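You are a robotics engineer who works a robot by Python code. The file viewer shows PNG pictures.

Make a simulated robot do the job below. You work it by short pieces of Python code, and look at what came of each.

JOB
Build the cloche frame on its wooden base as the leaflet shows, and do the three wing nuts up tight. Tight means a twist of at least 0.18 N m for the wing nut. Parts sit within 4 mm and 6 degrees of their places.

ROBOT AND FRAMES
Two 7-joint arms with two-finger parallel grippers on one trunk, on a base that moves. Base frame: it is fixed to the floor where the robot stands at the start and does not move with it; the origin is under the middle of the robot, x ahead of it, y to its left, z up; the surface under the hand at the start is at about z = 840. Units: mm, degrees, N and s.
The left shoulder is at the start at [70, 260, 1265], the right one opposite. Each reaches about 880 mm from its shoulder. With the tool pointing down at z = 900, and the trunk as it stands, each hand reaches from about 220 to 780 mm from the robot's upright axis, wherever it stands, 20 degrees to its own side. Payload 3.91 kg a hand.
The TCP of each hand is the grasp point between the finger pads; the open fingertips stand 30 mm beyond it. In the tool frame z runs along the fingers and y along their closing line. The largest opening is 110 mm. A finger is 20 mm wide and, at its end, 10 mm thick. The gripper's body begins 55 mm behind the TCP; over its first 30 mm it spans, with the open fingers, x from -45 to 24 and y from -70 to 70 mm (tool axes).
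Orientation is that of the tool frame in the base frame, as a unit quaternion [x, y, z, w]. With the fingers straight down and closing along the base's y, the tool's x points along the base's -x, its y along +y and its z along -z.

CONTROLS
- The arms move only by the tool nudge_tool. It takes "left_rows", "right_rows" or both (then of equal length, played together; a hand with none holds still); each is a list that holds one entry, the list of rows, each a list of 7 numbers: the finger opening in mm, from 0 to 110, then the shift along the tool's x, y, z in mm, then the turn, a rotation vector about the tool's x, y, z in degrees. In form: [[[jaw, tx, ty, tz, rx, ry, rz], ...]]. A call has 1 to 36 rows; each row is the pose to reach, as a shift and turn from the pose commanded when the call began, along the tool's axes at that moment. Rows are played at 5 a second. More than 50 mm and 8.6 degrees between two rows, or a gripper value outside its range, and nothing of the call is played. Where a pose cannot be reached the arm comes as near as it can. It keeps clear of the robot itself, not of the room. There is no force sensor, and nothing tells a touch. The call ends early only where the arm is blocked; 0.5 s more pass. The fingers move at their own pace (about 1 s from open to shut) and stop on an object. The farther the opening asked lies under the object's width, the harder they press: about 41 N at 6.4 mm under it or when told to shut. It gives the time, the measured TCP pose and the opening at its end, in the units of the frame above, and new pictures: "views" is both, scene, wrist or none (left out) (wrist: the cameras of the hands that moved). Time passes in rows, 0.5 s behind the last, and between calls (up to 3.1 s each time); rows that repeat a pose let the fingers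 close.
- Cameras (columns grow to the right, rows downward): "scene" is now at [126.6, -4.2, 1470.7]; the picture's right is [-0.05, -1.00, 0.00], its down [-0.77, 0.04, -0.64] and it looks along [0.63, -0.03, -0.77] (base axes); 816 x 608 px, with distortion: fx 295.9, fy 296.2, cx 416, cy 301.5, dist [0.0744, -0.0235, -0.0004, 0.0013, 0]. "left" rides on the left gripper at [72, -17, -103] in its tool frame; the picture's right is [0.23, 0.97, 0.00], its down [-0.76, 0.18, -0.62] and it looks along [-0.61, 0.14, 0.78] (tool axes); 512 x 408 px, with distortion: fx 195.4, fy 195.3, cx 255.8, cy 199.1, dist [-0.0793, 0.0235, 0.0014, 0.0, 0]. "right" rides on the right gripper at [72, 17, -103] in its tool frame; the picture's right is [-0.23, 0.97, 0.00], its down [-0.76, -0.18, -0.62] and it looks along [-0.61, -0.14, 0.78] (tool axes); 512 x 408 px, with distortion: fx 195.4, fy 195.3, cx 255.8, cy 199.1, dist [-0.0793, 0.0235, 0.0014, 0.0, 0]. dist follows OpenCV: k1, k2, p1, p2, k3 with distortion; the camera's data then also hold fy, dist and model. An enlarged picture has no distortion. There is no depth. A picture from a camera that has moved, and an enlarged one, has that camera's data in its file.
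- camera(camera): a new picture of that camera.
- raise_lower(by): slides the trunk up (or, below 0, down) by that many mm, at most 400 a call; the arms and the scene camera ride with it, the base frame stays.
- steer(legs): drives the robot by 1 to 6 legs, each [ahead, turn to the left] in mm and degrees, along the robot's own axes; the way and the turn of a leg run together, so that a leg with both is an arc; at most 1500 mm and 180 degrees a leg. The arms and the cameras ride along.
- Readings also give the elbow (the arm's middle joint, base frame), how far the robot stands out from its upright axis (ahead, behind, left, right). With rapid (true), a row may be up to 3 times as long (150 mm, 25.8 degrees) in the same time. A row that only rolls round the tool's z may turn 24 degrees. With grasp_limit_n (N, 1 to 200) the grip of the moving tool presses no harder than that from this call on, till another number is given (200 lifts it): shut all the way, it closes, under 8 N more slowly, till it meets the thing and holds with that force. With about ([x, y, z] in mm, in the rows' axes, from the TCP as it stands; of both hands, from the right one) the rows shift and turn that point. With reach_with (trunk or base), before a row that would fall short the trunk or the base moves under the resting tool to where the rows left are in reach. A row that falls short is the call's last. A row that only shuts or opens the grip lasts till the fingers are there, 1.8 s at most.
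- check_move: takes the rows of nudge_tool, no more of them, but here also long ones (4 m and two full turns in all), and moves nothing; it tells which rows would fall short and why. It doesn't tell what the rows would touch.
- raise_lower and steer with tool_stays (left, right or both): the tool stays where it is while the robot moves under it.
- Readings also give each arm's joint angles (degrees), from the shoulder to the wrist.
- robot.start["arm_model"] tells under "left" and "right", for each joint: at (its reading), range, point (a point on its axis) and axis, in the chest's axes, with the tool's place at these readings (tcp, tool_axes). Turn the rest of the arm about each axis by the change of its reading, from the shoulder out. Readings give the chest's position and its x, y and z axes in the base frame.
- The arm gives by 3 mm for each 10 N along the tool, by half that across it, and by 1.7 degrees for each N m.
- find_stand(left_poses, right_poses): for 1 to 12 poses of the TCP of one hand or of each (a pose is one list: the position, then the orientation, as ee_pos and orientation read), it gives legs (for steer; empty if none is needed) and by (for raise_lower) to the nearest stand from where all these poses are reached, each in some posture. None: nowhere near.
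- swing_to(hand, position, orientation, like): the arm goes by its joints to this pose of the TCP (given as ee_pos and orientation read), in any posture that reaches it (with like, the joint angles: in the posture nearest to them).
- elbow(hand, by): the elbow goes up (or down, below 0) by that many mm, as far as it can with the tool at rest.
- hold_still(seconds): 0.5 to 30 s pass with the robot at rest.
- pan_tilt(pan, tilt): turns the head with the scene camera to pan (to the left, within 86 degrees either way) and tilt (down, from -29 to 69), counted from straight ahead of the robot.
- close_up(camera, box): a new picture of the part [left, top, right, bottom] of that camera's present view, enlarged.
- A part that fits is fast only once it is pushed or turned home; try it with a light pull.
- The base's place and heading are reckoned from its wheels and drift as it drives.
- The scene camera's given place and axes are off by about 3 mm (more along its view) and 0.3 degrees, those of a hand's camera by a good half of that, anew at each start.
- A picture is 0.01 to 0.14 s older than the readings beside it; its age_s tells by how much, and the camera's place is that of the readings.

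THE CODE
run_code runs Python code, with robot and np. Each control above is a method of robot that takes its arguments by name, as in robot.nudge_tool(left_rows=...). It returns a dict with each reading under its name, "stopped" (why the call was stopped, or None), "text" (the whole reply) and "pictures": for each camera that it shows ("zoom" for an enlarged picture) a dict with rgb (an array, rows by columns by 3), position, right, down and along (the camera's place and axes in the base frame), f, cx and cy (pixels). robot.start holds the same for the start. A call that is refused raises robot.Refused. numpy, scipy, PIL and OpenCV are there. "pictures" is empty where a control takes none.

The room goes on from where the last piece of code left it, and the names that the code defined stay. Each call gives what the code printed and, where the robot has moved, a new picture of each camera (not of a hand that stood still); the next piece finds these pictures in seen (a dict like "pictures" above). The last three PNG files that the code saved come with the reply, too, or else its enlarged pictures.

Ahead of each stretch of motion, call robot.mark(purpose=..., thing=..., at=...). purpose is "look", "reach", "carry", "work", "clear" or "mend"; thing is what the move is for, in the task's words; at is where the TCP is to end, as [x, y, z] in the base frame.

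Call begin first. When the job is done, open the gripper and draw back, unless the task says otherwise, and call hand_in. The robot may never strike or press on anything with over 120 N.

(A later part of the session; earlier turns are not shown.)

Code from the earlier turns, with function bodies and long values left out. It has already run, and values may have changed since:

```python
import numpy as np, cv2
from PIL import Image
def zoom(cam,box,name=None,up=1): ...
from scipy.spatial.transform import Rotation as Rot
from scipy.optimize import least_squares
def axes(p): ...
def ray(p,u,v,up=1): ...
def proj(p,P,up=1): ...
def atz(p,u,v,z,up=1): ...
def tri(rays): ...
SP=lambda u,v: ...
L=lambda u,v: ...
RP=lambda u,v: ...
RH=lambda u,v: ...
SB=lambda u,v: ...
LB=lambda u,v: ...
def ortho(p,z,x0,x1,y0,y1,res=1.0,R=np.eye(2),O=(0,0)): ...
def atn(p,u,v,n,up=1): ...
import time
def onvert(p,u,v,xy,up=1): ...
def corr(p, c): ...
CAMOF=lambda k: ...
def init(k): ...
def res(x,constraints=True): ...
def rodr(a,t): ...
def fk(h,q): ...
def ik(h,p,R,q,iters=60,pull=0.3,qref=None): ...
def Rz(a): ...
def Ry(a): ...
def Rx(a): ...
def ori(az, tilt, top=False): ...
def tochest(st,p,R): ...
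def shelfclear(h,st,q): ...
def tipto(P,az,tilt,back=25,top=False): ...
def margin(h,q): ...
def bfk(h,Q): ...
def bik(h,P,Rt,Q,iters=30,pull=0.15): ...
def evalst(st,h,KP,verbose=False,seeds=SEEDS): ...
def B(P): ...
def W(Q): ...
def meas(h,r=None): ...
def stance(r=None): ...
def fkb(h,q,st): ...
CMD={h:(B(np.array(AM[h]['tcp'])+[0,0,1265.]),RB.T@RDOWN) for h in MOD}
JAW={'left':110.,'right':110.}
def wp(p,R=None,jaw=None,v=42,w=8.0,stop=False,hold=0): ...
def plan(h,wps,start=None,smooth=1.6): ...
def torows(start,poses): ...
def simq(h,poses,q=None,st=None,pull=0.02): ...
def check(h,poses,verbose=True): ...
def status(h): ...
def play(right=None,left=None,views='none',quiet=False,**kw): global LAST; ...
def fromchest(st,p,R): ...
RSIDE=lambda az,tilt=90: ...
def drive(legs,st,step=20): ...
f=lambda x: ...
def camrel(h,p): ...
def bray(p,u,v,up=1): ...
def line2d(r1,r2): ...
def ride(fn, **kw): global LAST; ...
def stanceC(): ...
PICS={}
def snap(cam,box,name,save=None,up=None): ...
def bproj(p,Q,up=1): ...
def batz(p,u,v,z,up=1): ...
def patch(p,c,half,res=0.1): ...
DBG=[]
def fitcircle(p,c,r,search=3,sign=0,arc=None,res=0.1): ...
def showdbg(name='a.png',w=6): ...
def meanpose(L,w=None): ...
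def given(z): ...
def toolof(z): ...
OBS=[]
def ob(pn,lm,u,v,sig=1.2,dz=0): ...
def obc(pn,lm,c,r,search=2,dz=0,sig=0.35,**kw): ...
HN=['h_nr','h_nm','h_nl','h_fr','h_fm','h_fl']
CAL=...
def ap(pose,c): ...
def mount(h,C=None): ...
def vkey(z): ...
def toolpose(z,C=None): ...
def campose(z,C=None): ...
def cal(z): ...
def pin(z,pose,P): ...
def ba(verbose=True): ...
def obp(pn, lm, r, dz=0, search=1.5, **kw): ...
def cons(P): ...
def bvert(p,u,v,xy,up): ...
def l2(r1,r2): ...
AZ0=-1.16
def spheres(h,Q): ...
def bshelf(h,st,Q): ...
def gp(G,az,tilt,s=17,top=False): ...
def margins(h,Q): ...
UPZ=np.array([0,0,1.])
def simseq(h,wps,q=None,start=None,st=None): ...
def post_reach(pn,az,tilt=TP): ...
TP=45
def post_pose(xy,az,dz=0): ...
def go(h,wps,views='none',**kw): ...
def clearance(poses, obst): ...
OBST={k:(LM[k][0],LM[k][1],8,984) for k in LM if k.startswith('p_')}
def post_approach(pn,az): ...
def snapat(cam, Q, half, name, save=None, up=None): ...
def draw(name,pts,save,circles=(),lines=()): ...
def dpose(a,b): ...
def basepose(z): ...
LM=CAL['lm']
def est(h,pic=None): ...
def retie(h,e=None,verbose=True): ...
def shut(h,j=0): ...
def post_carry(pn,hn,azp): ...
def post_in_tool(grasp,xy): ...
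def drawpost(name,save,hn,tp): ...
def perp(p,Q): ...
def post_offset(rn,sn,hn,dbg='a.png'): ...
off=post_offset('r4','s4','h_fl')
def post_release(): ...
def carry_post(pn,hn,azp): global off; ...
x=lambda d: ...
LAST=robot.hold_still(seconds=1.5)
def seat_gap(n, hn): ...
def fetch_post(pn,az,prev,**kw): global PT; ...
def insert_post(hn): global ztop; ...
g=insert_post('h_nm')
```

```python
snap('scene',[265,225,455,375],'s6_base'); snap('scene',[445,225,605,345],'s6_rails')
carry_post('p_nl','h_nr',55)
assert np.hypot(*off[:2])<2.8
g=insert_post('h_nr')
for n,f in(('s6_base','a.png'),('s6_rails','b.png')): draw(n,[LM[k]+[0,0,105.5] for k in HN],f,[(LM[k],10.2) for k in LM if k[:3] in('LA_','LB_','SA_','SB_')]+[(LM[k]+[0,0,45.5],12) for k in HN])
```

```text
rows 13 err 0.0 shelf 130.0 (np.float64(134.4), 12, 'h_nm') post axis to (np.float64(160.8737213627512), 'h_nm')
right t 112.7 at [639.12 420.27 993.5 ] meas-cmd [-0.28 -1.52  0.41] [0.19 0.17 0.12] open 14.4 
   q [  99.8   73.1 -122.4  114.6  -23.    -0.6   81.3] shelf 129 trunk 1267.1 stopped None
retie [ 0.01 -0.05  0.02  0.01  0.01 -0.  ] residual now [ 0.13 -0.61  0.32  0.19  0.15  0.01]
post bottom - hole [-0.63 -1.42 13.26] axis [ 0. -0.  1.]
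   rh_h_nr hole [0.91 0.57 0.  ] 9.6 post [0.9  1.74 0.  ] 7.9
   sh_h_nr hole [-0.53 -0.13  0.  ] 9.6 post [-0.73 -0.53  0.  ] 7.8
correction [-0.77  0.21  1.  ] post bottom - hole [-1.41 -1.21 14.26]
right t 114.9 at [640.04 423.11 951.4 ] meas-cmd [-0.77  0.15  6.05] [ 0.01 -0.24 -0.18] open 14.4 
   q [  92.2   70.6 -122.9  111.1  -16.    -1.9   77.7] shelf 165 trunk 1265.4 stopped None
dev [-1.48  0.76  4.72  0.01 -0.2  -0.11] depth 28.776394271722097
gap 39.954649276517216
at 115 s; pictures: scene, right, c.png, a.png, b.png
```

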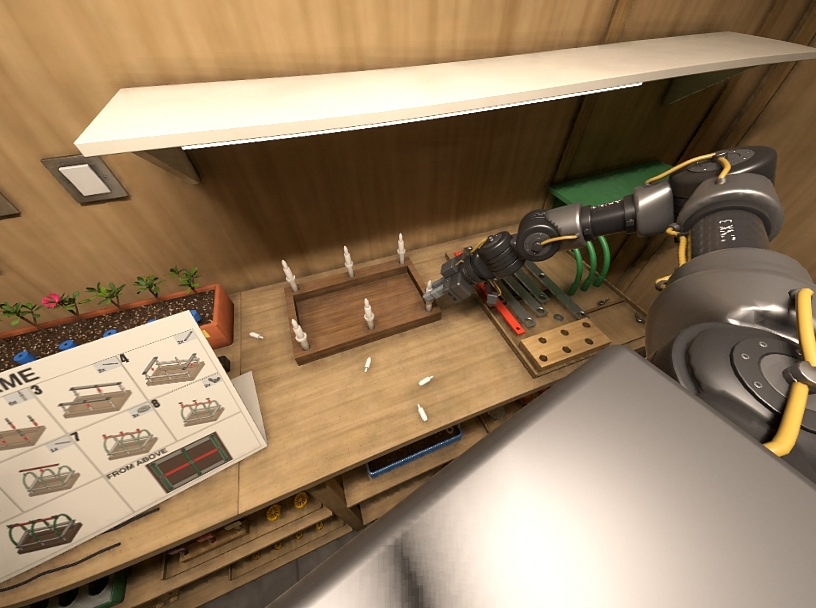

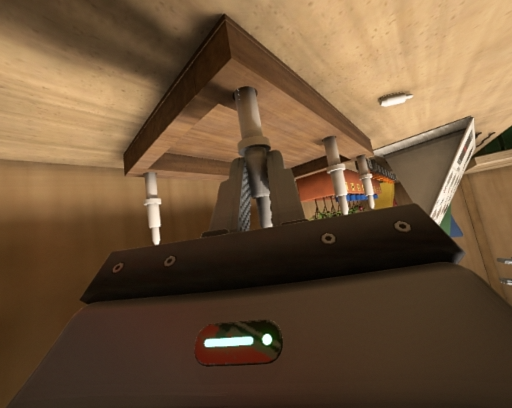

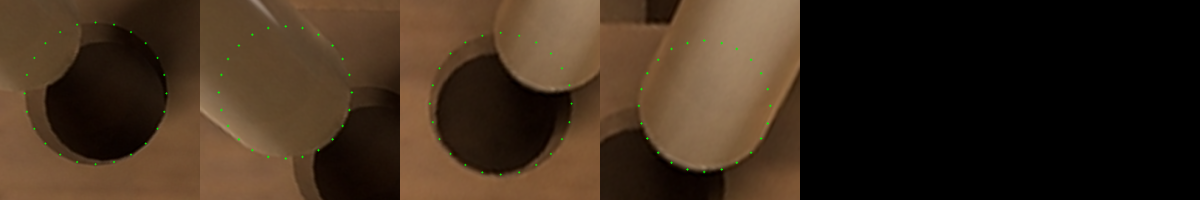

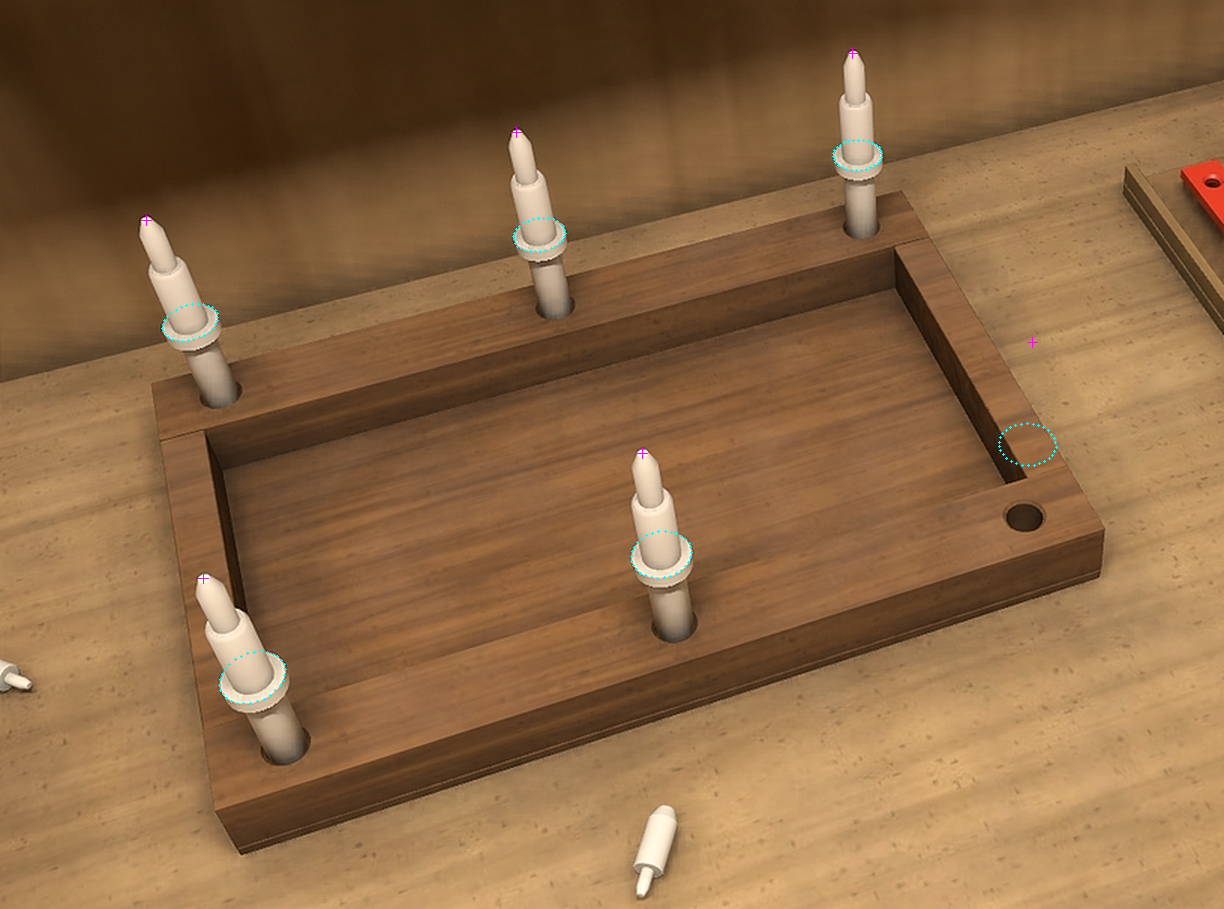

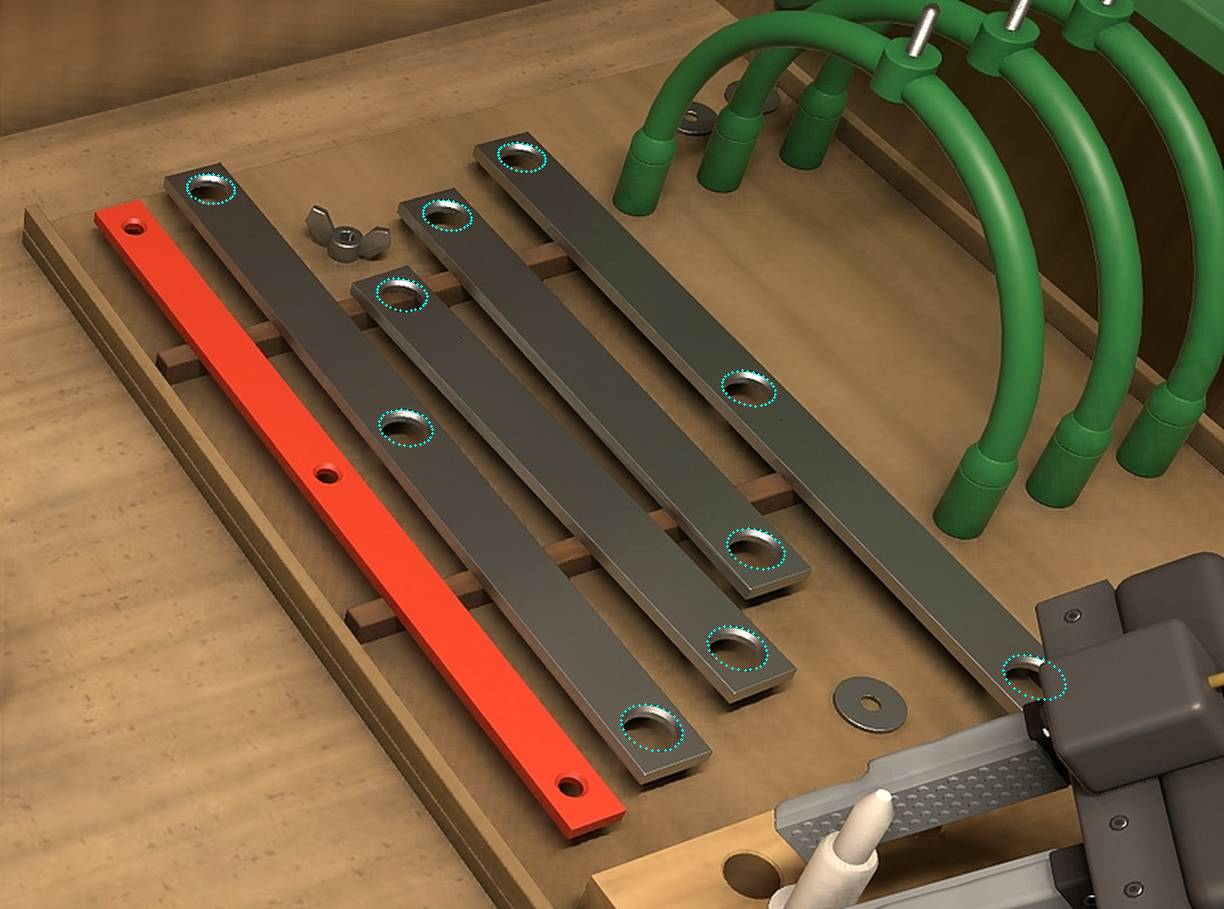

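```python
def orthob(name,z,n0,n1,u0,u1,res,save=None,grid=10):
    p=cal(name); X,Y=np.meshgrid(np.arange(n1,n0,-res),np.arange(u1,u0,-res),indexing='ij')
    uv=bproj(p,np.c_[X.ravel(),Y.ravel(),np.full(X.size,z)]).reshape(X.shape+(2,)).astype(np.float32); im=cv2.remap(p['rgb'],uv[...,0],uv[...,1],cv2.INTER_CUBIC)
    if grid:
        for n in np.arange(np.ceil(n0/grid)*grid,n1,grid):
            for u in np.arange(np.ceil(u0/grid)*grid,u1,grid): cv2.circle(im,(int(round((u1-u)/res)),int(round((n1-n)/res))),1,(0,255,255),-1)
            cv2.putText(im,'%d'%n,(2,int((n1-n)/res)+4),0,.4,(255,255,0))
        for u in np.arange(np.ceil(u0/grid)*grid,u1,grid): cv2.putText(im,'%d'%u,(int((u1-u)/res)-12,12),0,.4,(255,255,0))
    if save: Image.fromarray(im).save(save)
    return im
orthob('s_rails',866.8,620,720,40,275,0.2,'a.png')
s6=cal('s6_rails'); print('rail thickness',bvert(s6,646,787,batz(s6,644,779,866.8,1.5),1.5), 'red',bvert(s6,571,839,batz(s6,572,829,866.3,1.5),1.5))
print('wash2',batz(s6,693,116,851,1.5),batz(cal('r_fing'),357,276,851,2),batz(cal('r_hoops'),250,703,851,2),'wash3',batz(s6,752,94,851,1.5),'wash1',batz(s6,870,703,851,1.5))
TR=44
def rail_pose(c,az,tilt=TR,top=True,dip=10):
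    # c: middle of the rail's top face; the fingertips' lower corner goes dip below it
    R=ori(az,tilt,top); t=np.radians(tilt); G=np.array(c,float)-UPZ*3; hh=dip-3
    corner=G-UPZ*hh+Rz(az)@[hh*(np.tan(t)-1/np.tan(t))/2*(-1),0,0]
    return corner-R@np.array([-10 if top else 10,0,30]),R
def railaz(a,b): d=LM[b]-LM[a]; return np.degrees(np.arctan2(d[1],d[0]))
def rollto(R,a): return R@Rz(a)
for zt in(1269,1190,1120):
    st=stance()[:3]+(zt,); q=np.array(LAST['right_joint angles']); s=CMD['right']; 
    q=bik('right',*[a[None] for a in tochest(st,*s)],q[None],pull=0.0)[0][0]; print('trunk',zt)
    first=True
    for nm,c,az,tgt,azp in [('LA',LM['LA_mid'],railaz('LA_near','LA_far'),LM['h_fm'],90+AZ0),('LB',LM['LB_mid'],railaz('LB_near','LB_far'),LM['h_nm'],90+AZ0),('SA',(LM['SA_near']+LM['SA_far'])/2,railaz('SA_near','SA_far'),(LM['h_nl']+LM['h_fl'])/2,AZ0),('SB',(LM['SB_near']+LM['SB_far'])/2,railaz('SB_near','SB_far'),(LM['h_nr']+LM['h_fr'])/2,AZ0)]:
        tl=44 if nm[0]=='L' else 32
        p,R=rail_pose(c,az,tl); p2,R2=rail_pose([tgt[0],tgt[1],926],azp,tl)
        w=[wp(s[0]+UPZ*75)]+([wp([620,300,1040],ori(30,45)@Rz(-90))] if first else [])+[wp(p+UPZ*80,R),wp(p,stop=True),wp(p+UPZ*140),wp(p2+UPZ*75,R2),wp(p2,stop=True)]; first=False
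        P,Q,E,S=simseq('right',w,q,s,st); q=Q[-1]; s=P[-1][:2]
        print('  ',nm,len(P),'err %.0f'%E.max(),'marg',margins('right',Q).round(),'shelf %.0f at %d'%(S.min(),S.argmin()),Q[-1].round())
```

```text
rail thickness [496.97 221.94 863.43] red [490.15 256.95 861.26]
wash2 [811.09 -46.59 851.  ] [810.89 -46.54 851.  ] [810.99 -45.27 851.  ] wash3 [814.09 -82.64 851.  ] wash1 [502.47 116.   851.  ]
trunk 1269
   LA 42 err 26 marg [65. 35. 13.  2. 45. 39. 49.] shelf 14 at 37 [  75.   12. -132.    4.   13.   76.  -89.]
   LB 38 err 390 marg [59. 23. 11.  0.  0. 33.  0.] shelf -50 at 11 [  83.    1.  -64.    2.  -84.   21. -172.]
   SA 38 err 514 marg [58.  0. 35.  0.  0. 92.  0.] shelf -50 at 2 [  82.  -23. -112.    2.  -74.    0.  -51.]
   SB 36 err 683 marg [64.  0. 35.  0.  0. 95.  9.] shelf -50 at 8 [  90.   -3.  -84.    2.  -84.   -1. -115.]
trunk 1190
   LA 42 err 0 marg [52. 36. 16. 12. 28. 40. 48.] shelf 13 at 40 [  86.   13. -131.   14.  -16.   75. -110.]
   LB 38 err 0 marg [72. 37. 17. 14. 29. 41. 46.] shelf 13 at 0 [  81.   51.  -86.  100.  -49.   16. -116.]
   SA 38 err 0 marg [63. 23. 37. 28.  2. 95. 57.] shelf 8 at 34 [  98.   -0. -110.   68.  -69.  -16.  -10.]
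   SB 36 err 0 marg [57. 23. 31. 33. 10. 91. 96.] shelf 9 at 2 [  98.   48. -105.  100.  -64.  -24.  -31.]
trunk 1120
   LA 42 err 0 marg [40. 37. 16. 17. 14. 37. 49.] shelf 13 at 41 [  95.   14. -130.   19.  -29.   75. -117.]
   LB 38 err 0 marg [65. 38. 16. 18. 15. 38. 45.] shelf 13 at 0 [  89.   51.  -84.  102.  -55.   19. -111.]
   SA 38 err 2 marg [37. 21. 32. 29.  0. 92. 62.] shelf 23 at 34 [ 108.   -2. -115.   70.  -68.   -6.   -7.]
   SB 36 err 0 marg [41. 21. 27. 34.  5. 99. 97.] shelf 17 at 32 [ 110.   47. -111.  101.  -68.  -16.  -27.]
at 115 s; pictures: a.png
```

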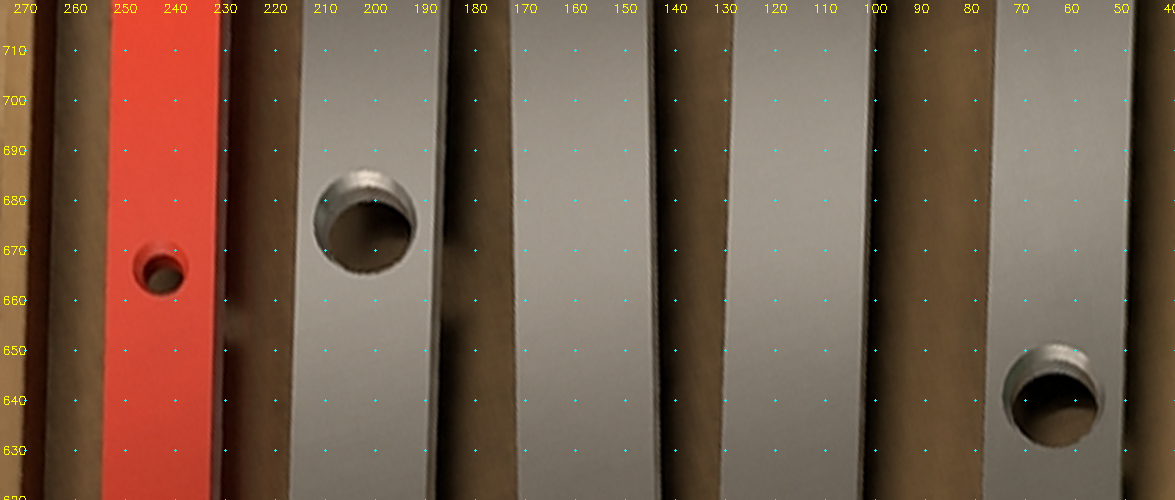

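```python
def unit(v): return v/np.linalg.norm(v)
RAILS={'LA':dict(c=LM['LA_mid'],az=railaz('LA_near','LA_far'),off=-15,tilt=44,dip=10,tgt=LM['h_fm'],azp=90+AZ0,z=926),
'LB':dict(c=LM['LB_mid'],az=railaz('LB_near','LB_far'),off=-53,tilt=36,dip=12,tgt=LM['h_nm'],azp=90+AZ0,z=926),
'SA':dict(c=(LM['SA_near']+LM['SA_far'])/2,az=railaz('SA_near','SA_far'),off=12,tilt=38,dip=10,tgt=(LM['h_nl']+LM['h_fl'])/2,azp=AZ0,z=932),
'SB':dict(c=(LM['SB_near']+LM['SB_far'])/2,az=railaz('SB_near','SB_far'),off=12,tilt=38,dip=10,tgt=(LM['h_nr']+LM['h_fr'])/2,azp=AZ0,z=932)}
def rposes(k):
    r_=RAILS[k]; a=rail_pose(r_['c']+Rz(r_['az'])@[r_['off'],0,0],r_['az'],r_['tilt'],dip=r_['dip'])
    b=rail_pose(np.r_[r_['tgt'][:2],r_['z']]+Rz(r_['azp'])@[r_['off'],0,0],r_['azp'],r_['tilt'],dip=r_['dip']); return a,b
OBST['h_nr']=(LM['h_nr'][0],LM['h_nr'][1],8,980)
for k in list(OBST):
    if k.startswith('hoop'): OBST.pop(k)
OBST.update({'hoop%d_%d'%(i,t):(667-1.5*i+t,17.5-45*i-0.025*t,9,883+np.sqrt(105**2-t*t)+(27 if t==0 else 12)) for i in range(3) for t in range(-105,106,5)})
p1,R1=CMD['right']; back=-R1[:,2]*[1,1,0]/np.sin(np.radians(TP)); (p,R),_=rposes('LA'); JAW['right']=36
P0=plan('right',[wp(p1+back*50+UPZ*40,R1,v=28),wp([625,290,1040],ori(28,45)@Rz(-90),33,w=8.3),wp(p+UPZ*125,R,w=8.3)])
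check('right',P0); print(clearance(P0[3:],OBST)); Q,E,S=simq('right',P0); print(margins('right',Q))
st=stance()[:3]+(1179,); q=Q[-1]; s=(p+UPZ*35,R)
for k in RAILS:
    (p,R),(p2,R2)=rposes(k)
    w=([] if k=='LA' else [wp(s[0]+UPZ*70),wp(p+[-30,60,125],R)])+[wp(p+UPZ*35-Rz(RAILS[k]['az'])@[15,0,0],R),wp(p,stop=True)]
    P,Q,E,S=simseq('right',w,q,s,st); print(k,'pick',len(P),'err %.0f'%E.max(),margins('right',Q).round(),'shelf %.0f'%S.min(),clearance([(a,b,33) for a,b,c in P],{a:b for a,b in OBST.items() if a[:2]=='ho'}))
    P,Q,E,S=simseq('right',[wp(p+UPZ*40),wp(p+[-20,70,135]),wp(p2+UPZ*68,R2,stop=True),wp(p2)],Q[-1],P[-1][:2],st); q=Q[-1]; s=P[-1][:2]
    print('   place',len(P),'err %.0f'%E.max(),margins('right',Q).round(),'shelf %.0f'%S.min(),Q[-1].round(),clearance([(a,b,28) for a,b,c in P],OBST))
```

```text
right 22 rows | every row is in reach | sim err 0.0 shelf min 131 at 19 q [  95.   90. -109.  114.  -38.  -27.  -68.]
(np.float64(34.8), 0, 'h_nr')
[67.48 55.98 24.95 24.99 40.02 87.75 94.84]
LA pick 3 err 0 [ 76.  56.  35.  30.  48.  87. 101.] shelf 223 (np.float64(106.0), 2, 'hoop0_-45')
   place 20 err 0 [66. 38. 17. 13. 18. 38. 45.] shelf 13 [  88.   15. -130.   15.  -20.   75. -114.] (np.float64(6.0), 18, 'h_fm')
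LB pick 20 err 0 [71. 38. 17. 15. 17. 41. 44.] shelf 13 (np.float64(1.4), 19, 'hoop0_-90')
   place 20 err 0 [76. 43. 44. 23. 14. 94. 55.] shelf 29 [  87.   53.  -88.  100.  -58.   16. -117.] (np.float64(4.3), 12, 'h_nr')
SA pick 18 err 0 [76. 53. 49. 22. 16. 96. 55.] shelf 37 (np.float64(57.9), 16, 'hoop0_-100')
   place 22 err 0 [62. 23. 36. 19.  2. 88. 97.] shelf 21 [ 100.   -0. -111.   71.  -68.  -22.   -8.] (np.float64(16.6), 21, 'h_nl')
SB pick 21 err 0 [51. 23. 27. 25. 10. 90. 95.] shelf 23 (np.float64(19.5), 20, 'hoop0_-25')
   place 15 err 0 [55. 58. 29. 33. 16. 85. 95.] shelf 21 [ 100.   49. -107.  103.  -61.  -30.  -30.] (np.float64(16.6), 14, 'h_nr')
at 115 s; pictures: scene
```

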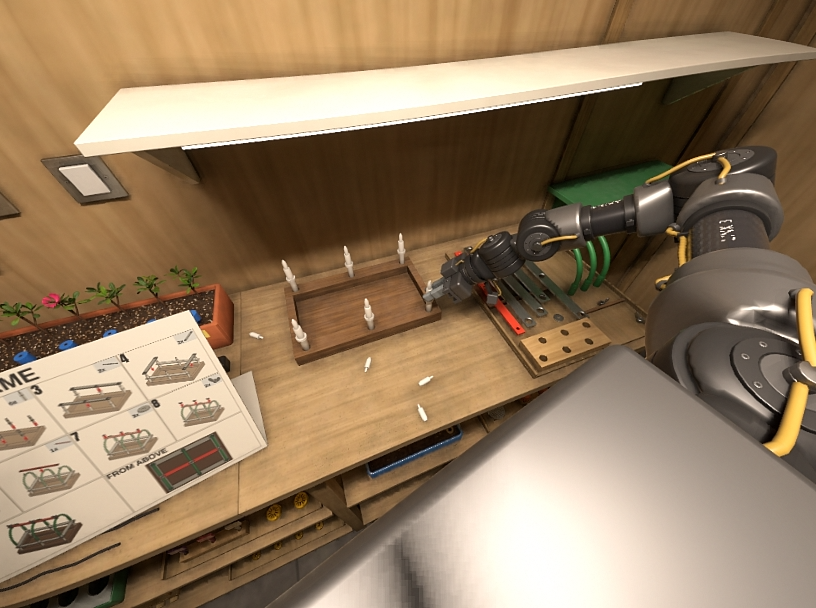

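```python
(p,R),_=rposes('LA')
robot.mark(purpose='reach',thing='long rail',at=[float(x) for x in W(p)])
play(right=[(p1,R1,36)]+P0)
def trunk(by,**kw):
    global LAST
    LAST=robot.raise_lower(by=by,**kw)
    for h in CMD:
        if kw.get('tool_stays') not in(h,'both'): CMD[h]=(CMD[h][0]+UPZ*by,CMD[h][1])
        status(h)
retie('right',est('right'))
trunk(-90); print(LAST['text'])
z=snapat('right',LM['LA_mid'],150,'r20'); print(dpose(est('right',z),CMD['right']))
RC=[(LM[k],10.2) for k in LM if k[:3] in('LA_','LB_','SA_','SB_')]+[(LM[k],5.3) for k in LM if k[:4]=='red_']
draw('r20',[],'a.png',RC)
```

```text
right t 120.4 at [ 646.9   200.89 1011.3 ] meas-cmd [-0.25 -2.04  0.84] [-0.15 -0.15  0.16] open 33.6 
   q [  97.8   90.8 -111.4  114.3  -37.4  -27.6  -67.8] shelf 132 trunk 1267.3 stopped None
retie [-0.07 -0.01  0.04 -0.02 -0.01 -0.  ] residual now [-0.9  -1.52  0.8  -0.12 -0.07  0.12]
left t 122.1 at [ 445.19 1138.21 1114.1 ] meas-cmd [-0.84  1.43 -0.9 ] [-0.11 -0.05 -0.11] open 40.4 
   q [ 120.5  102.6 -117.5  132.6  -16.4    7.8   -4.4] shelf 304 trunk 1178.3 stopped None
right t 122.1 at [646.23 200.41 920.9 ] meas-cmd [-0.85 -2.52  0.33] [-0.05 -0.12 -0.05] open 33.6 
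   q [  96.7   90.7 -110.9  114.1  -36.7  -27.6  -67.9] shelf 218 trunk 1178.3 stopped None
t: 122.1
left_ee_pos: [829.8, 897.3, 1114.1]
left_orientation: [0.723, 0.252, 0.211, 0.608]
left_opening: 40.4
left_joint angles: [120.5, 102.6, -117.5, 132.6, -16.4, 7.8, -4.4]
left_elbow: [467.2, 1231.1, 1140.2]
right_ee_pos: [674.8, -49.2, 920.9]
right_orientation: [0.908, -0.186, 0.368, 0.076]
right_opening: 33.6
right_joint angles: [96.7, 90.7, -110.9, 114.1, -36.7, -27.6, -67.9]
right_elbow: [280.0, -31.3, 1170.2]
trunk travel left (down, up): [-687.0, 253.0]
robot x, y, heading: [314.4, 613.7, -11.4]
stands out: [520.0, 284.0, 708.0, 704.0]
chest position: [313.3, 613.9, 1178.3]
chest axes: [[0.9799, -0.1995, 0.0001], [0.1995, 0.9799, 0.0], [-0.0001, 0.0, 1.0]]
head pan, tilt: [-32.9, 48.0]
[-1.1  -0.8  -0.56 -0.02 -0.08 -0.02]
at 122 s; pictures: scene, right, left, a.png
```

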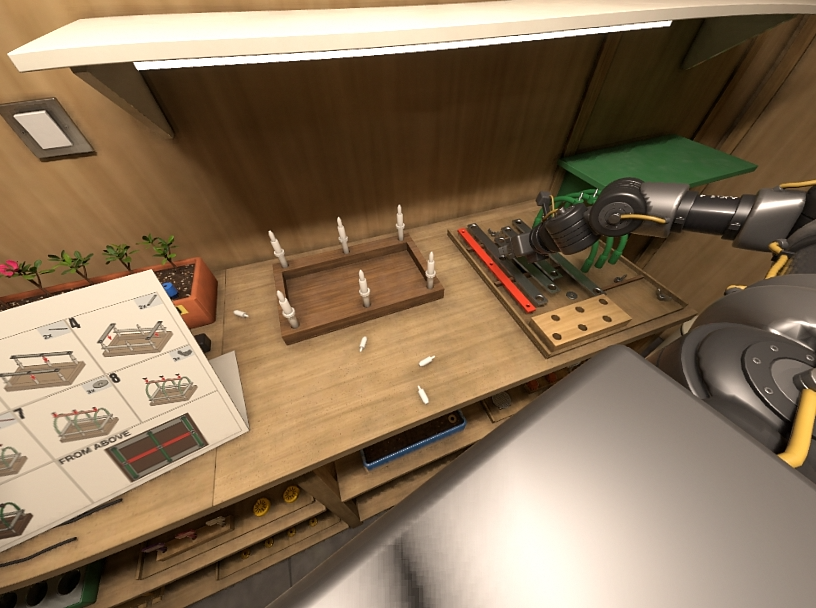

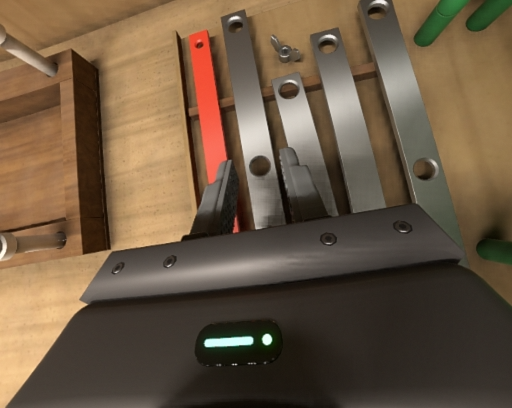

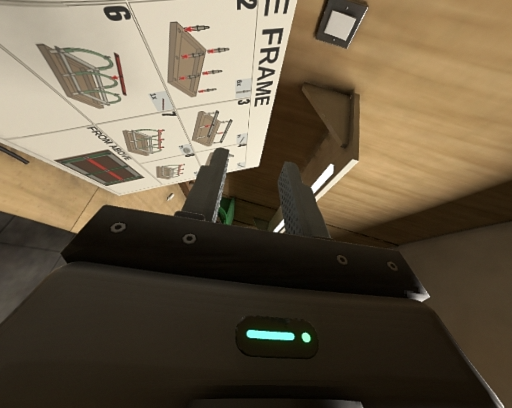

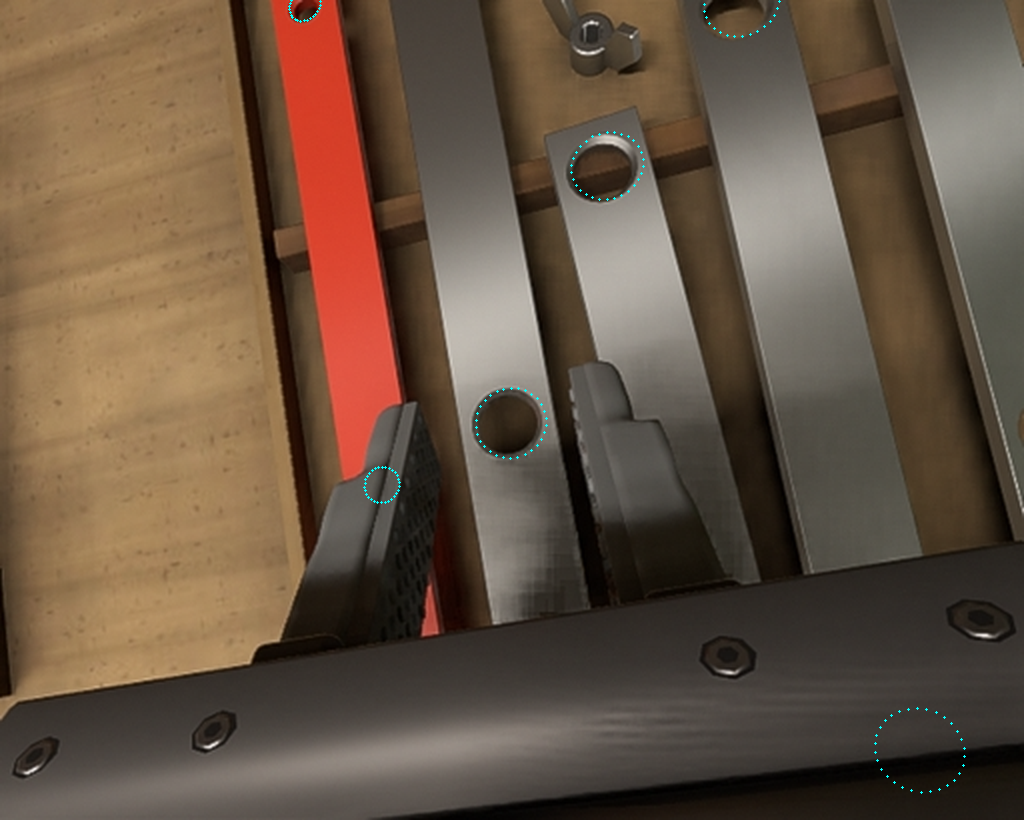

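```python
def locate(names,obs=None,verbose=True):
    # refit only these pictures' view from the landmark observations
    names=[names] if isinstance(names,str) else names; key=vkey(PICS[names[0]]); L=[o for o in (OBS if obs is None else obs) if o[0] in names]
    def res(x):
        C=dict(CAL); C['views']={key:x}
        return np.r_[np.concatenate([(pin(PICS[o[0]],campose(PICS[o[0]],C),(CAL['lm'][o[1]]+[0,0,o[5]])[None])[0]-o[2:4])/o[4] for o in L]),x/[.7,.7,.7,.1,.1,.1]]
    s=least_squares(res,np.zeros(6),loss='soft_l1'); CAL['views'][key]=s.x
    if verbose: print('locate',names,s.x,'res',res(s.x)[:-6].round(1))
snap('right',[165,0,345,145],'r20a'); snap('right',[300,0,470,190],'r20b'); snap('right',[200,120,340,230],'r20c')
for pn,lm,r_ in [('r20a','LA_far',10.2),('r20a','SA_far',10.2),('r20a','SB_far',10.2),('r20a','red_far',5.3),('r20c','LA_mid',10.2),('r20b','LB_mid',10.2)]: print(lm,*obp(pn,lm,r_,search=2,sig=.6))
snap('scene',[255,195,455,350],'s7_base')
for pn,lm in [('r4','h_fl'),('rh_h_fm','h_fm'),('rh_h_fr','h_fr'),('rh_h_nl','h_nl'),('rh_h_nm','h_nm'),('rh_h_nr','h_nr')]:
    d=LM[lm]-campose(PICS[pn])[0]; az=np.degrees(np.arctan2(d[1],d[0])); obp(pn,lm,9.5,search=2,sign=1,arc=(az+50,az+310),sig=.6)
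showdbg(); t0=time.time(); ba(); LM=CAL['lm']; print(time.time()-t0)
for k,v in CAL['views'].items(): print(k,v)
print([(k,LM[k]) for k in HN+['LA_mid','LB_mid','c_bot']])
```

```text
LA_far [-0.98  1.29  0.  ] 10.313513618263901 0.5979234615894476
SA_far [-0.49  1.52  0.  ] 10.235870448712674 0.8230277978269787
SB_far [-0.29  1.46  0.  ] 10.216277965503952 0.6094652728367607
red_far [-0.37  0.19  0.  ] 5.564914816452798 0.6630729061058277
LA_mid [0.13 1.03 0.  ] 10.217547400025492 0.835624183687469
LB_mid [0.17 1.81 0.  ] 10.265491702821258 0.5827567908793806
cost 46.72447581242138 n 498 pitch [160.01 210.02]
scene [-0.22  2.16 -5.61  0.04 -0.08  0.1 ]
right [-3.02  0.68  5.01 -0.01 -0.07  0.1 ]
left [-0.92  0.3   2.23 -0.05  0.04  0.19]
T [-13.41 -17.27  -0.89]
fing [10.04  0.89]
mount [  70.73   14.73 -100.11] [  72.21  -16.32 -101.65]
  outlier r_tray2 c_top [3.31 1.37]
finger res [ 0.3  1.  -1.1 -0.8 -0.5  0.3  0.6 -0.2 -0.  -0.1 -0.7 -0.3  0.5  1.3  0.3 -0.6 -0.1  0.1 -0.1  0.3  0.1 -0.5  0.3  1.  -1.1 -0.8 -0.5  0.3  0.6 -0.2 -0.
 -0.1 -0.7 -0.3  0.5  1.3  0.3 -0.6 -0.1  0.1 -0.1  0.3  0.1 -0.5  0.3  1.  -1.1 -0.8 -0.5  0.3  0.6 -0.2 -0.  -0.1 -0.7 -0.3  0.5  1.3  0.3 -0.6 -0.1  0.1
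 -0.1  0.3  0.1 -0.5]
17.649877548217773
('left', 0.0) [ 0.09  0.15  0.04 -0.02  0.   -0.  ]
('right', 0.0) [-0.27  0.07  0.04  0.06  0.01  0.02]
('right', 6.7) [ 0.12 -0.09  0.11  0.01 -0.03  0.04]
('right', 19.0) [-0.31  0.33  0.13 -0.07 -0.02 -0.  ]
('right', 22.9) [-0.2  -0.11 -0.09 -0.04 -0.03 -0.01]
('right', 30.4) [ 0.04 -0.29 -0.02  0.02  0.   -0.01]
('right', 47.6) [ 0.56 -0.37 -0.03  0.02  0.03 -0.01]
('right', 76.5) [ 0.18  0.33  0.02 -0.02  0.01  0.01]
('right', 89.4) [-0.03 -0.06 -0.    0.   -0.   -0.  ]
('right', 102.1) [-0.26  0.52  0.03 -0.02 -0.02  0.02]
('right', 112.7) [ 0.15  0.4   0.02 -0.02  0.01  0.02]
('right', 122.1) [ 0.43  0.44 -0.23  0.    0.04 -0.03]
('scene', 0.0) [ 0.13  0.21 -0.08  0.02 -0.    0.02]
('scene', 2.0) [ 0.02  0.08 -0.11 -0.03  0.01  0.  ]
('scene', 19.0) [-0.16 -0.19  0.09  0.02 -0.01 -0.02]
[('h_nr', array([647.6 , 433.67, 874.67])), ('h_nm', array([650.75, 593.66, 874.67])), ('h_nl', array([653.77, 753.64, 874.68])), ('h_fr', array([857.58, 429.63, 874.67])), ('h_fm', array([860.73, 589.61, 874.67])), ('h_fl', array([863.75, 749.59, 874.67])), ('LA_mid', array([676.01, 202.68, 866.73])), ('LB_mid', array([641.51,  65.1 , 866.68])), ('c_bot', array([626.86, 404.51, 841.41]))]
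at 122 s; pictures: a.png
```

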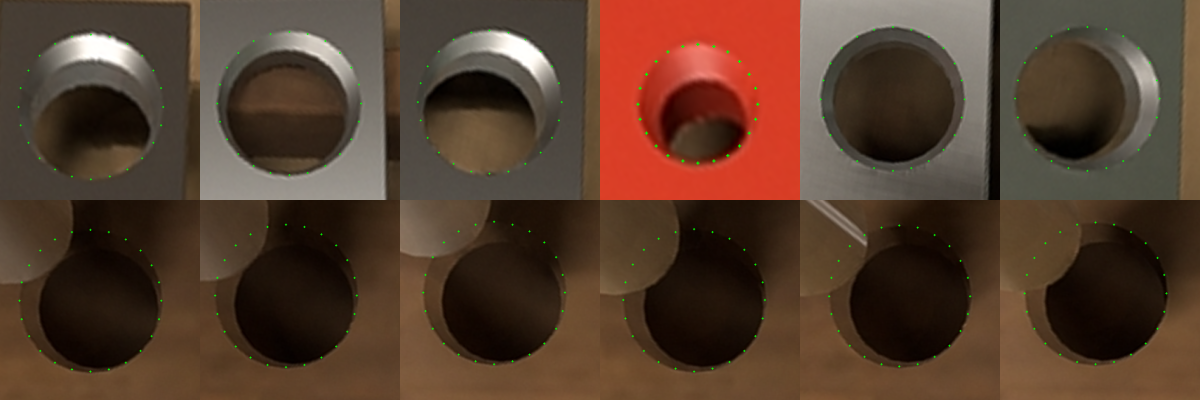

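```python
for k in('LA','LB'): RAILS[k].update(c=LM[k+'_mid'],az=railaz(k+'_near',k+'_far'))
for k in('SA','SB'): RAILS[k].update(c=(LM[k+'_near']+LM[k+'_far'])/2,az=railaz(k+'_near',k+'_far'))
AZ0=railaz('h_nr','h_nl')-90; print(AZ0)
RAILS['LA'].update(tgt=LM['h_fm'],azp=90+AZ0); RAILS['LB'].update(tgt=LM['h_nm'],azp=90+AZ0,off=-60,tilt=38); RAILS['SA'].update(tgt=(LM['h_nl']+LM['h_fl'])/2,azp=AZ0); RAILS['SB'].update(tgt=(LM['h_nr']+LM['h_fr'])/2,azp=AZ0)
def comp(h,actual,target,k=0.7):
    d=dpose(CMD[h],actual)*k; return target[0]+d[:3],Rot.from_rotvec(np.radians(d[3:])).as_matrix()@target[1]
tp=toolpose(PICS['r20']); retie('right',tp)
p,R=comp('right',tp,rposes('LA')[0])
go('right',[wp(p+UPZ*16,R,33,v=10),wp(p,R,v=7)])
snap('right',[200,120,340,230],'r21'); print(obp('r21','LA_mid',10.2,search=2,sig=.6)); snap('right',[165,0,345,145],'r21a'); print(obp('r21a','SA_far',10.2,search=2,sig=.6)); locate(['r21','r21a']); DBG.clear()
print(dpose(toolpose(PICS['r21']),rposes('LA')[0])); draw('r21',[],'a.png',[(LM['LA_mid'],10.2)])
```

```text
-1.1059394167935466
retie [-0.04 -0.05 -0.09  0.   -0.01  0.  ] residual now [-0.94 -1.2  -0.02 -0.05 -0.1  -0.  ]
right t 123.7 at [646.6  203.57 885.5 ] meas-cmd [-1.68 -0.78  0.23] [-0.08  0.06  0.02] open 33.6 
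   q [  91.4   88.8 -114.3  112.1  -27.1  -28.9  -70.8] shelf 248 trunk 1178.2 stopped None
(array([-0.97,  1.17,  0.  ]), np.float64(10.259721946569845), np.float64(0.874179949883652))
(array([-1.18,  1.44,  0.  ]), np.float64(10.256104279035325), np.float64(0.8266450257296752))
locate ['r21', 'r21a'] [ 0.95  1.2   0.15 -0.03  0.01  0.02] res [-0.1 -0.2  0.3 -0. ]
[-0.85 -0.33 -0.15 -0.1  -0.   -0.03]
at 124 s; pictures: scene, right, a.png
```

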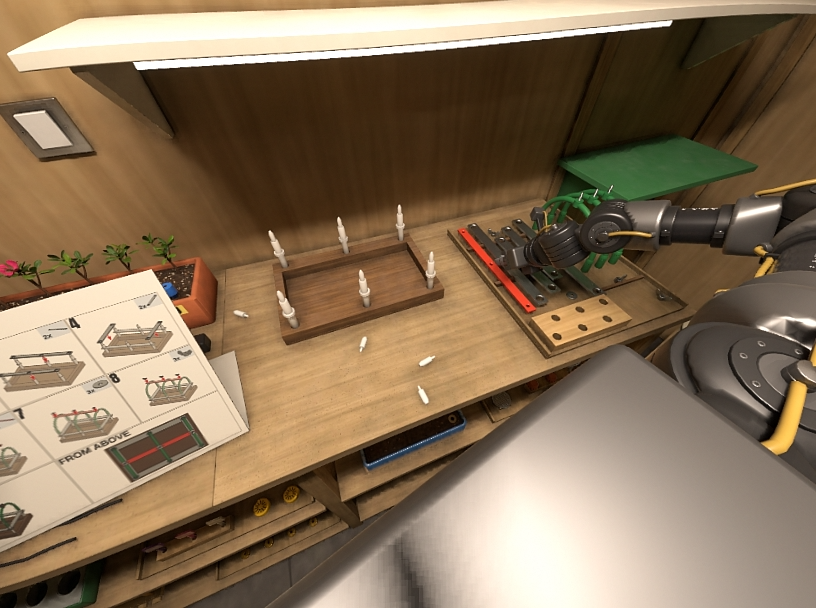

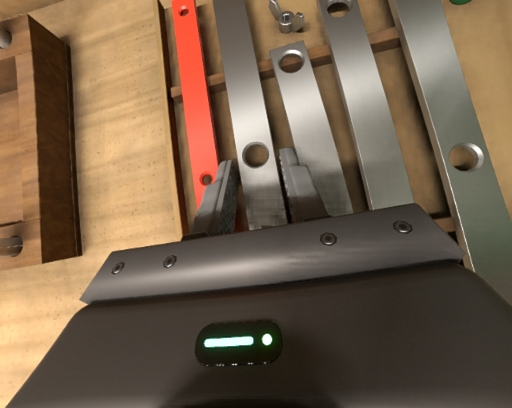

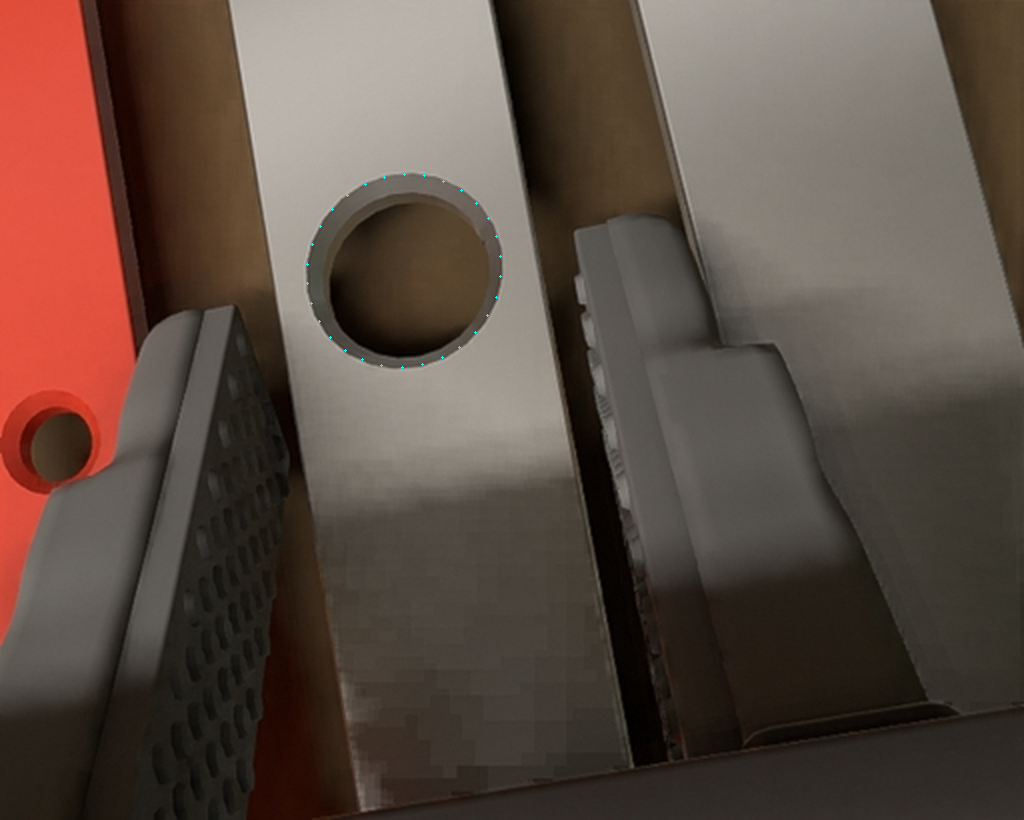

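```python
def partframe(c,az): return np.array(c,float),Rz(az)
def rel(tp,fr): return tp[1].T@(fr[0]-tp[0]),tp[1].T@fr[1]
def mul(tp,r_): return tp[0]+tp[1]@r_[0],tp[1]@r_[1]
def toolfor(fr,r_): R=fr[1]@r_[1].T; return fr[0]-R@r_[0],R
def barclear(P,r_,half,obst,w=14,t=6):
    G=np.array([[x,y,-t] for x in np.linspace(-half,half,40) for y in(-w,0,w)]); best=(1e9,); mx=0
    for i,(p,R,j) in enumerate(P):
        c,A=mul((p,R),r_); X=G@A.T+c; mx=max(mx,(X[:,0]-0.02*(X[:,1]-500)).max())
        for k,(n,u,rr,top) in obst.items():
            d=np.hypot(np.maximum(np.hypot(X[:,0]-n,X[:,1]-u)-rr,0),np.maximum(X[:,2]-top,0)).min()
            if d<best[0]: best=(round(float(d),1),i,k)
    return best,round(mx)
def carry_rail(k,pic,via,half):
    global HELD
    r_=RAILS[k]; tp=toolpose(PICS[pic]); HELD=rel(tp,partframe(r_['c'],r_['az'])); print('held',HELD[0]); HELD[0][1]=0
    p,R=CMD['right']; p2,R2=toolfor(partframe([*r_['tgt'][:2],994],r_['azp']),HELD); JAW['right']=0
    P=plan('right',[wp(p+UPZ*14,v=10),wp(p+UPZ*50,v=25)]+[wp(p+np.array(v)) for v in via]+[wp(p2+[-10,-15,4],R2),wp(p2,R2,v=15)])
    Q,E,S=simq('right',P); bc=barclear(P,HELD,half,OBST); hc=clearance([(a,b,28) for a,b,c in P],OBST); print(len(P),'err',E.max().round(1),margins('right',Q).round(),'shelf',S.min().round(),bc,hc); check('right',P)
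    assert E.max()<2 and S.min()>8 and bc[0][0]>5 and bc[1]<935 and hc[0]>3
    robot.mark(purpose='carry',thing='long rail' if k[0]=='L' else 'short rail',at=[float(x) for x in W(p2-UPZ*68)])
    play(right=shut('right')+P)
carry_rail('LA','r21',[[0,35,132]],175)
for k in HN: LM['t'+k[1:]]=LM[k]+[0,0,105.4]
def drawrail(name,save,tp,xs,rr=10.2):
    c,A=mul(tp,HELD); draw(name,[LM['t'+k[1:]] for k in HN],save,[(c+A[:,0]*x,rr,A) for x in xs])
z=snap('right',[170,0,370,230],'r22'); snap('scene',[255,180,455,300],'s22'); tp=toolpose(z); print(dpose(tp,CMD['right']))
drawrail('r22','a.png',tp,(-160,0,160)); drawrail('s22','b.png',tp,(-160,0,160))
```

```text
held [ 8.26 -0.4  33.53]
19 err 0.0 [65. 39. 18. 18. 23. 40. 43.] shelf 13.0 ((8.0, 18, 'h_fr'), 907) (np.float64(12.8), 18, 'h_fm')
right 19 rows | every row is in reach | sim err 0.0 shelf min 13 at 18 q [  96.   16. -129.   20.  -34.   75. -121.]
right t 129.0 at [ 859.88  559.1  1013.2 ] meas-cmd [-0.23 -1.29  0.82] [-0.02 -0.06 -0.38] open 27.6 
   q [  97.1   17.  -128.4   23.1  -33.3   73.2 -120.2] shelf 14 trunk 1174.7 stopped None
[-1.25 -0.95  0.26  0.01 -0.06 -0.35]
at 129 s; pictures: scene, right, a.png, b.png
```

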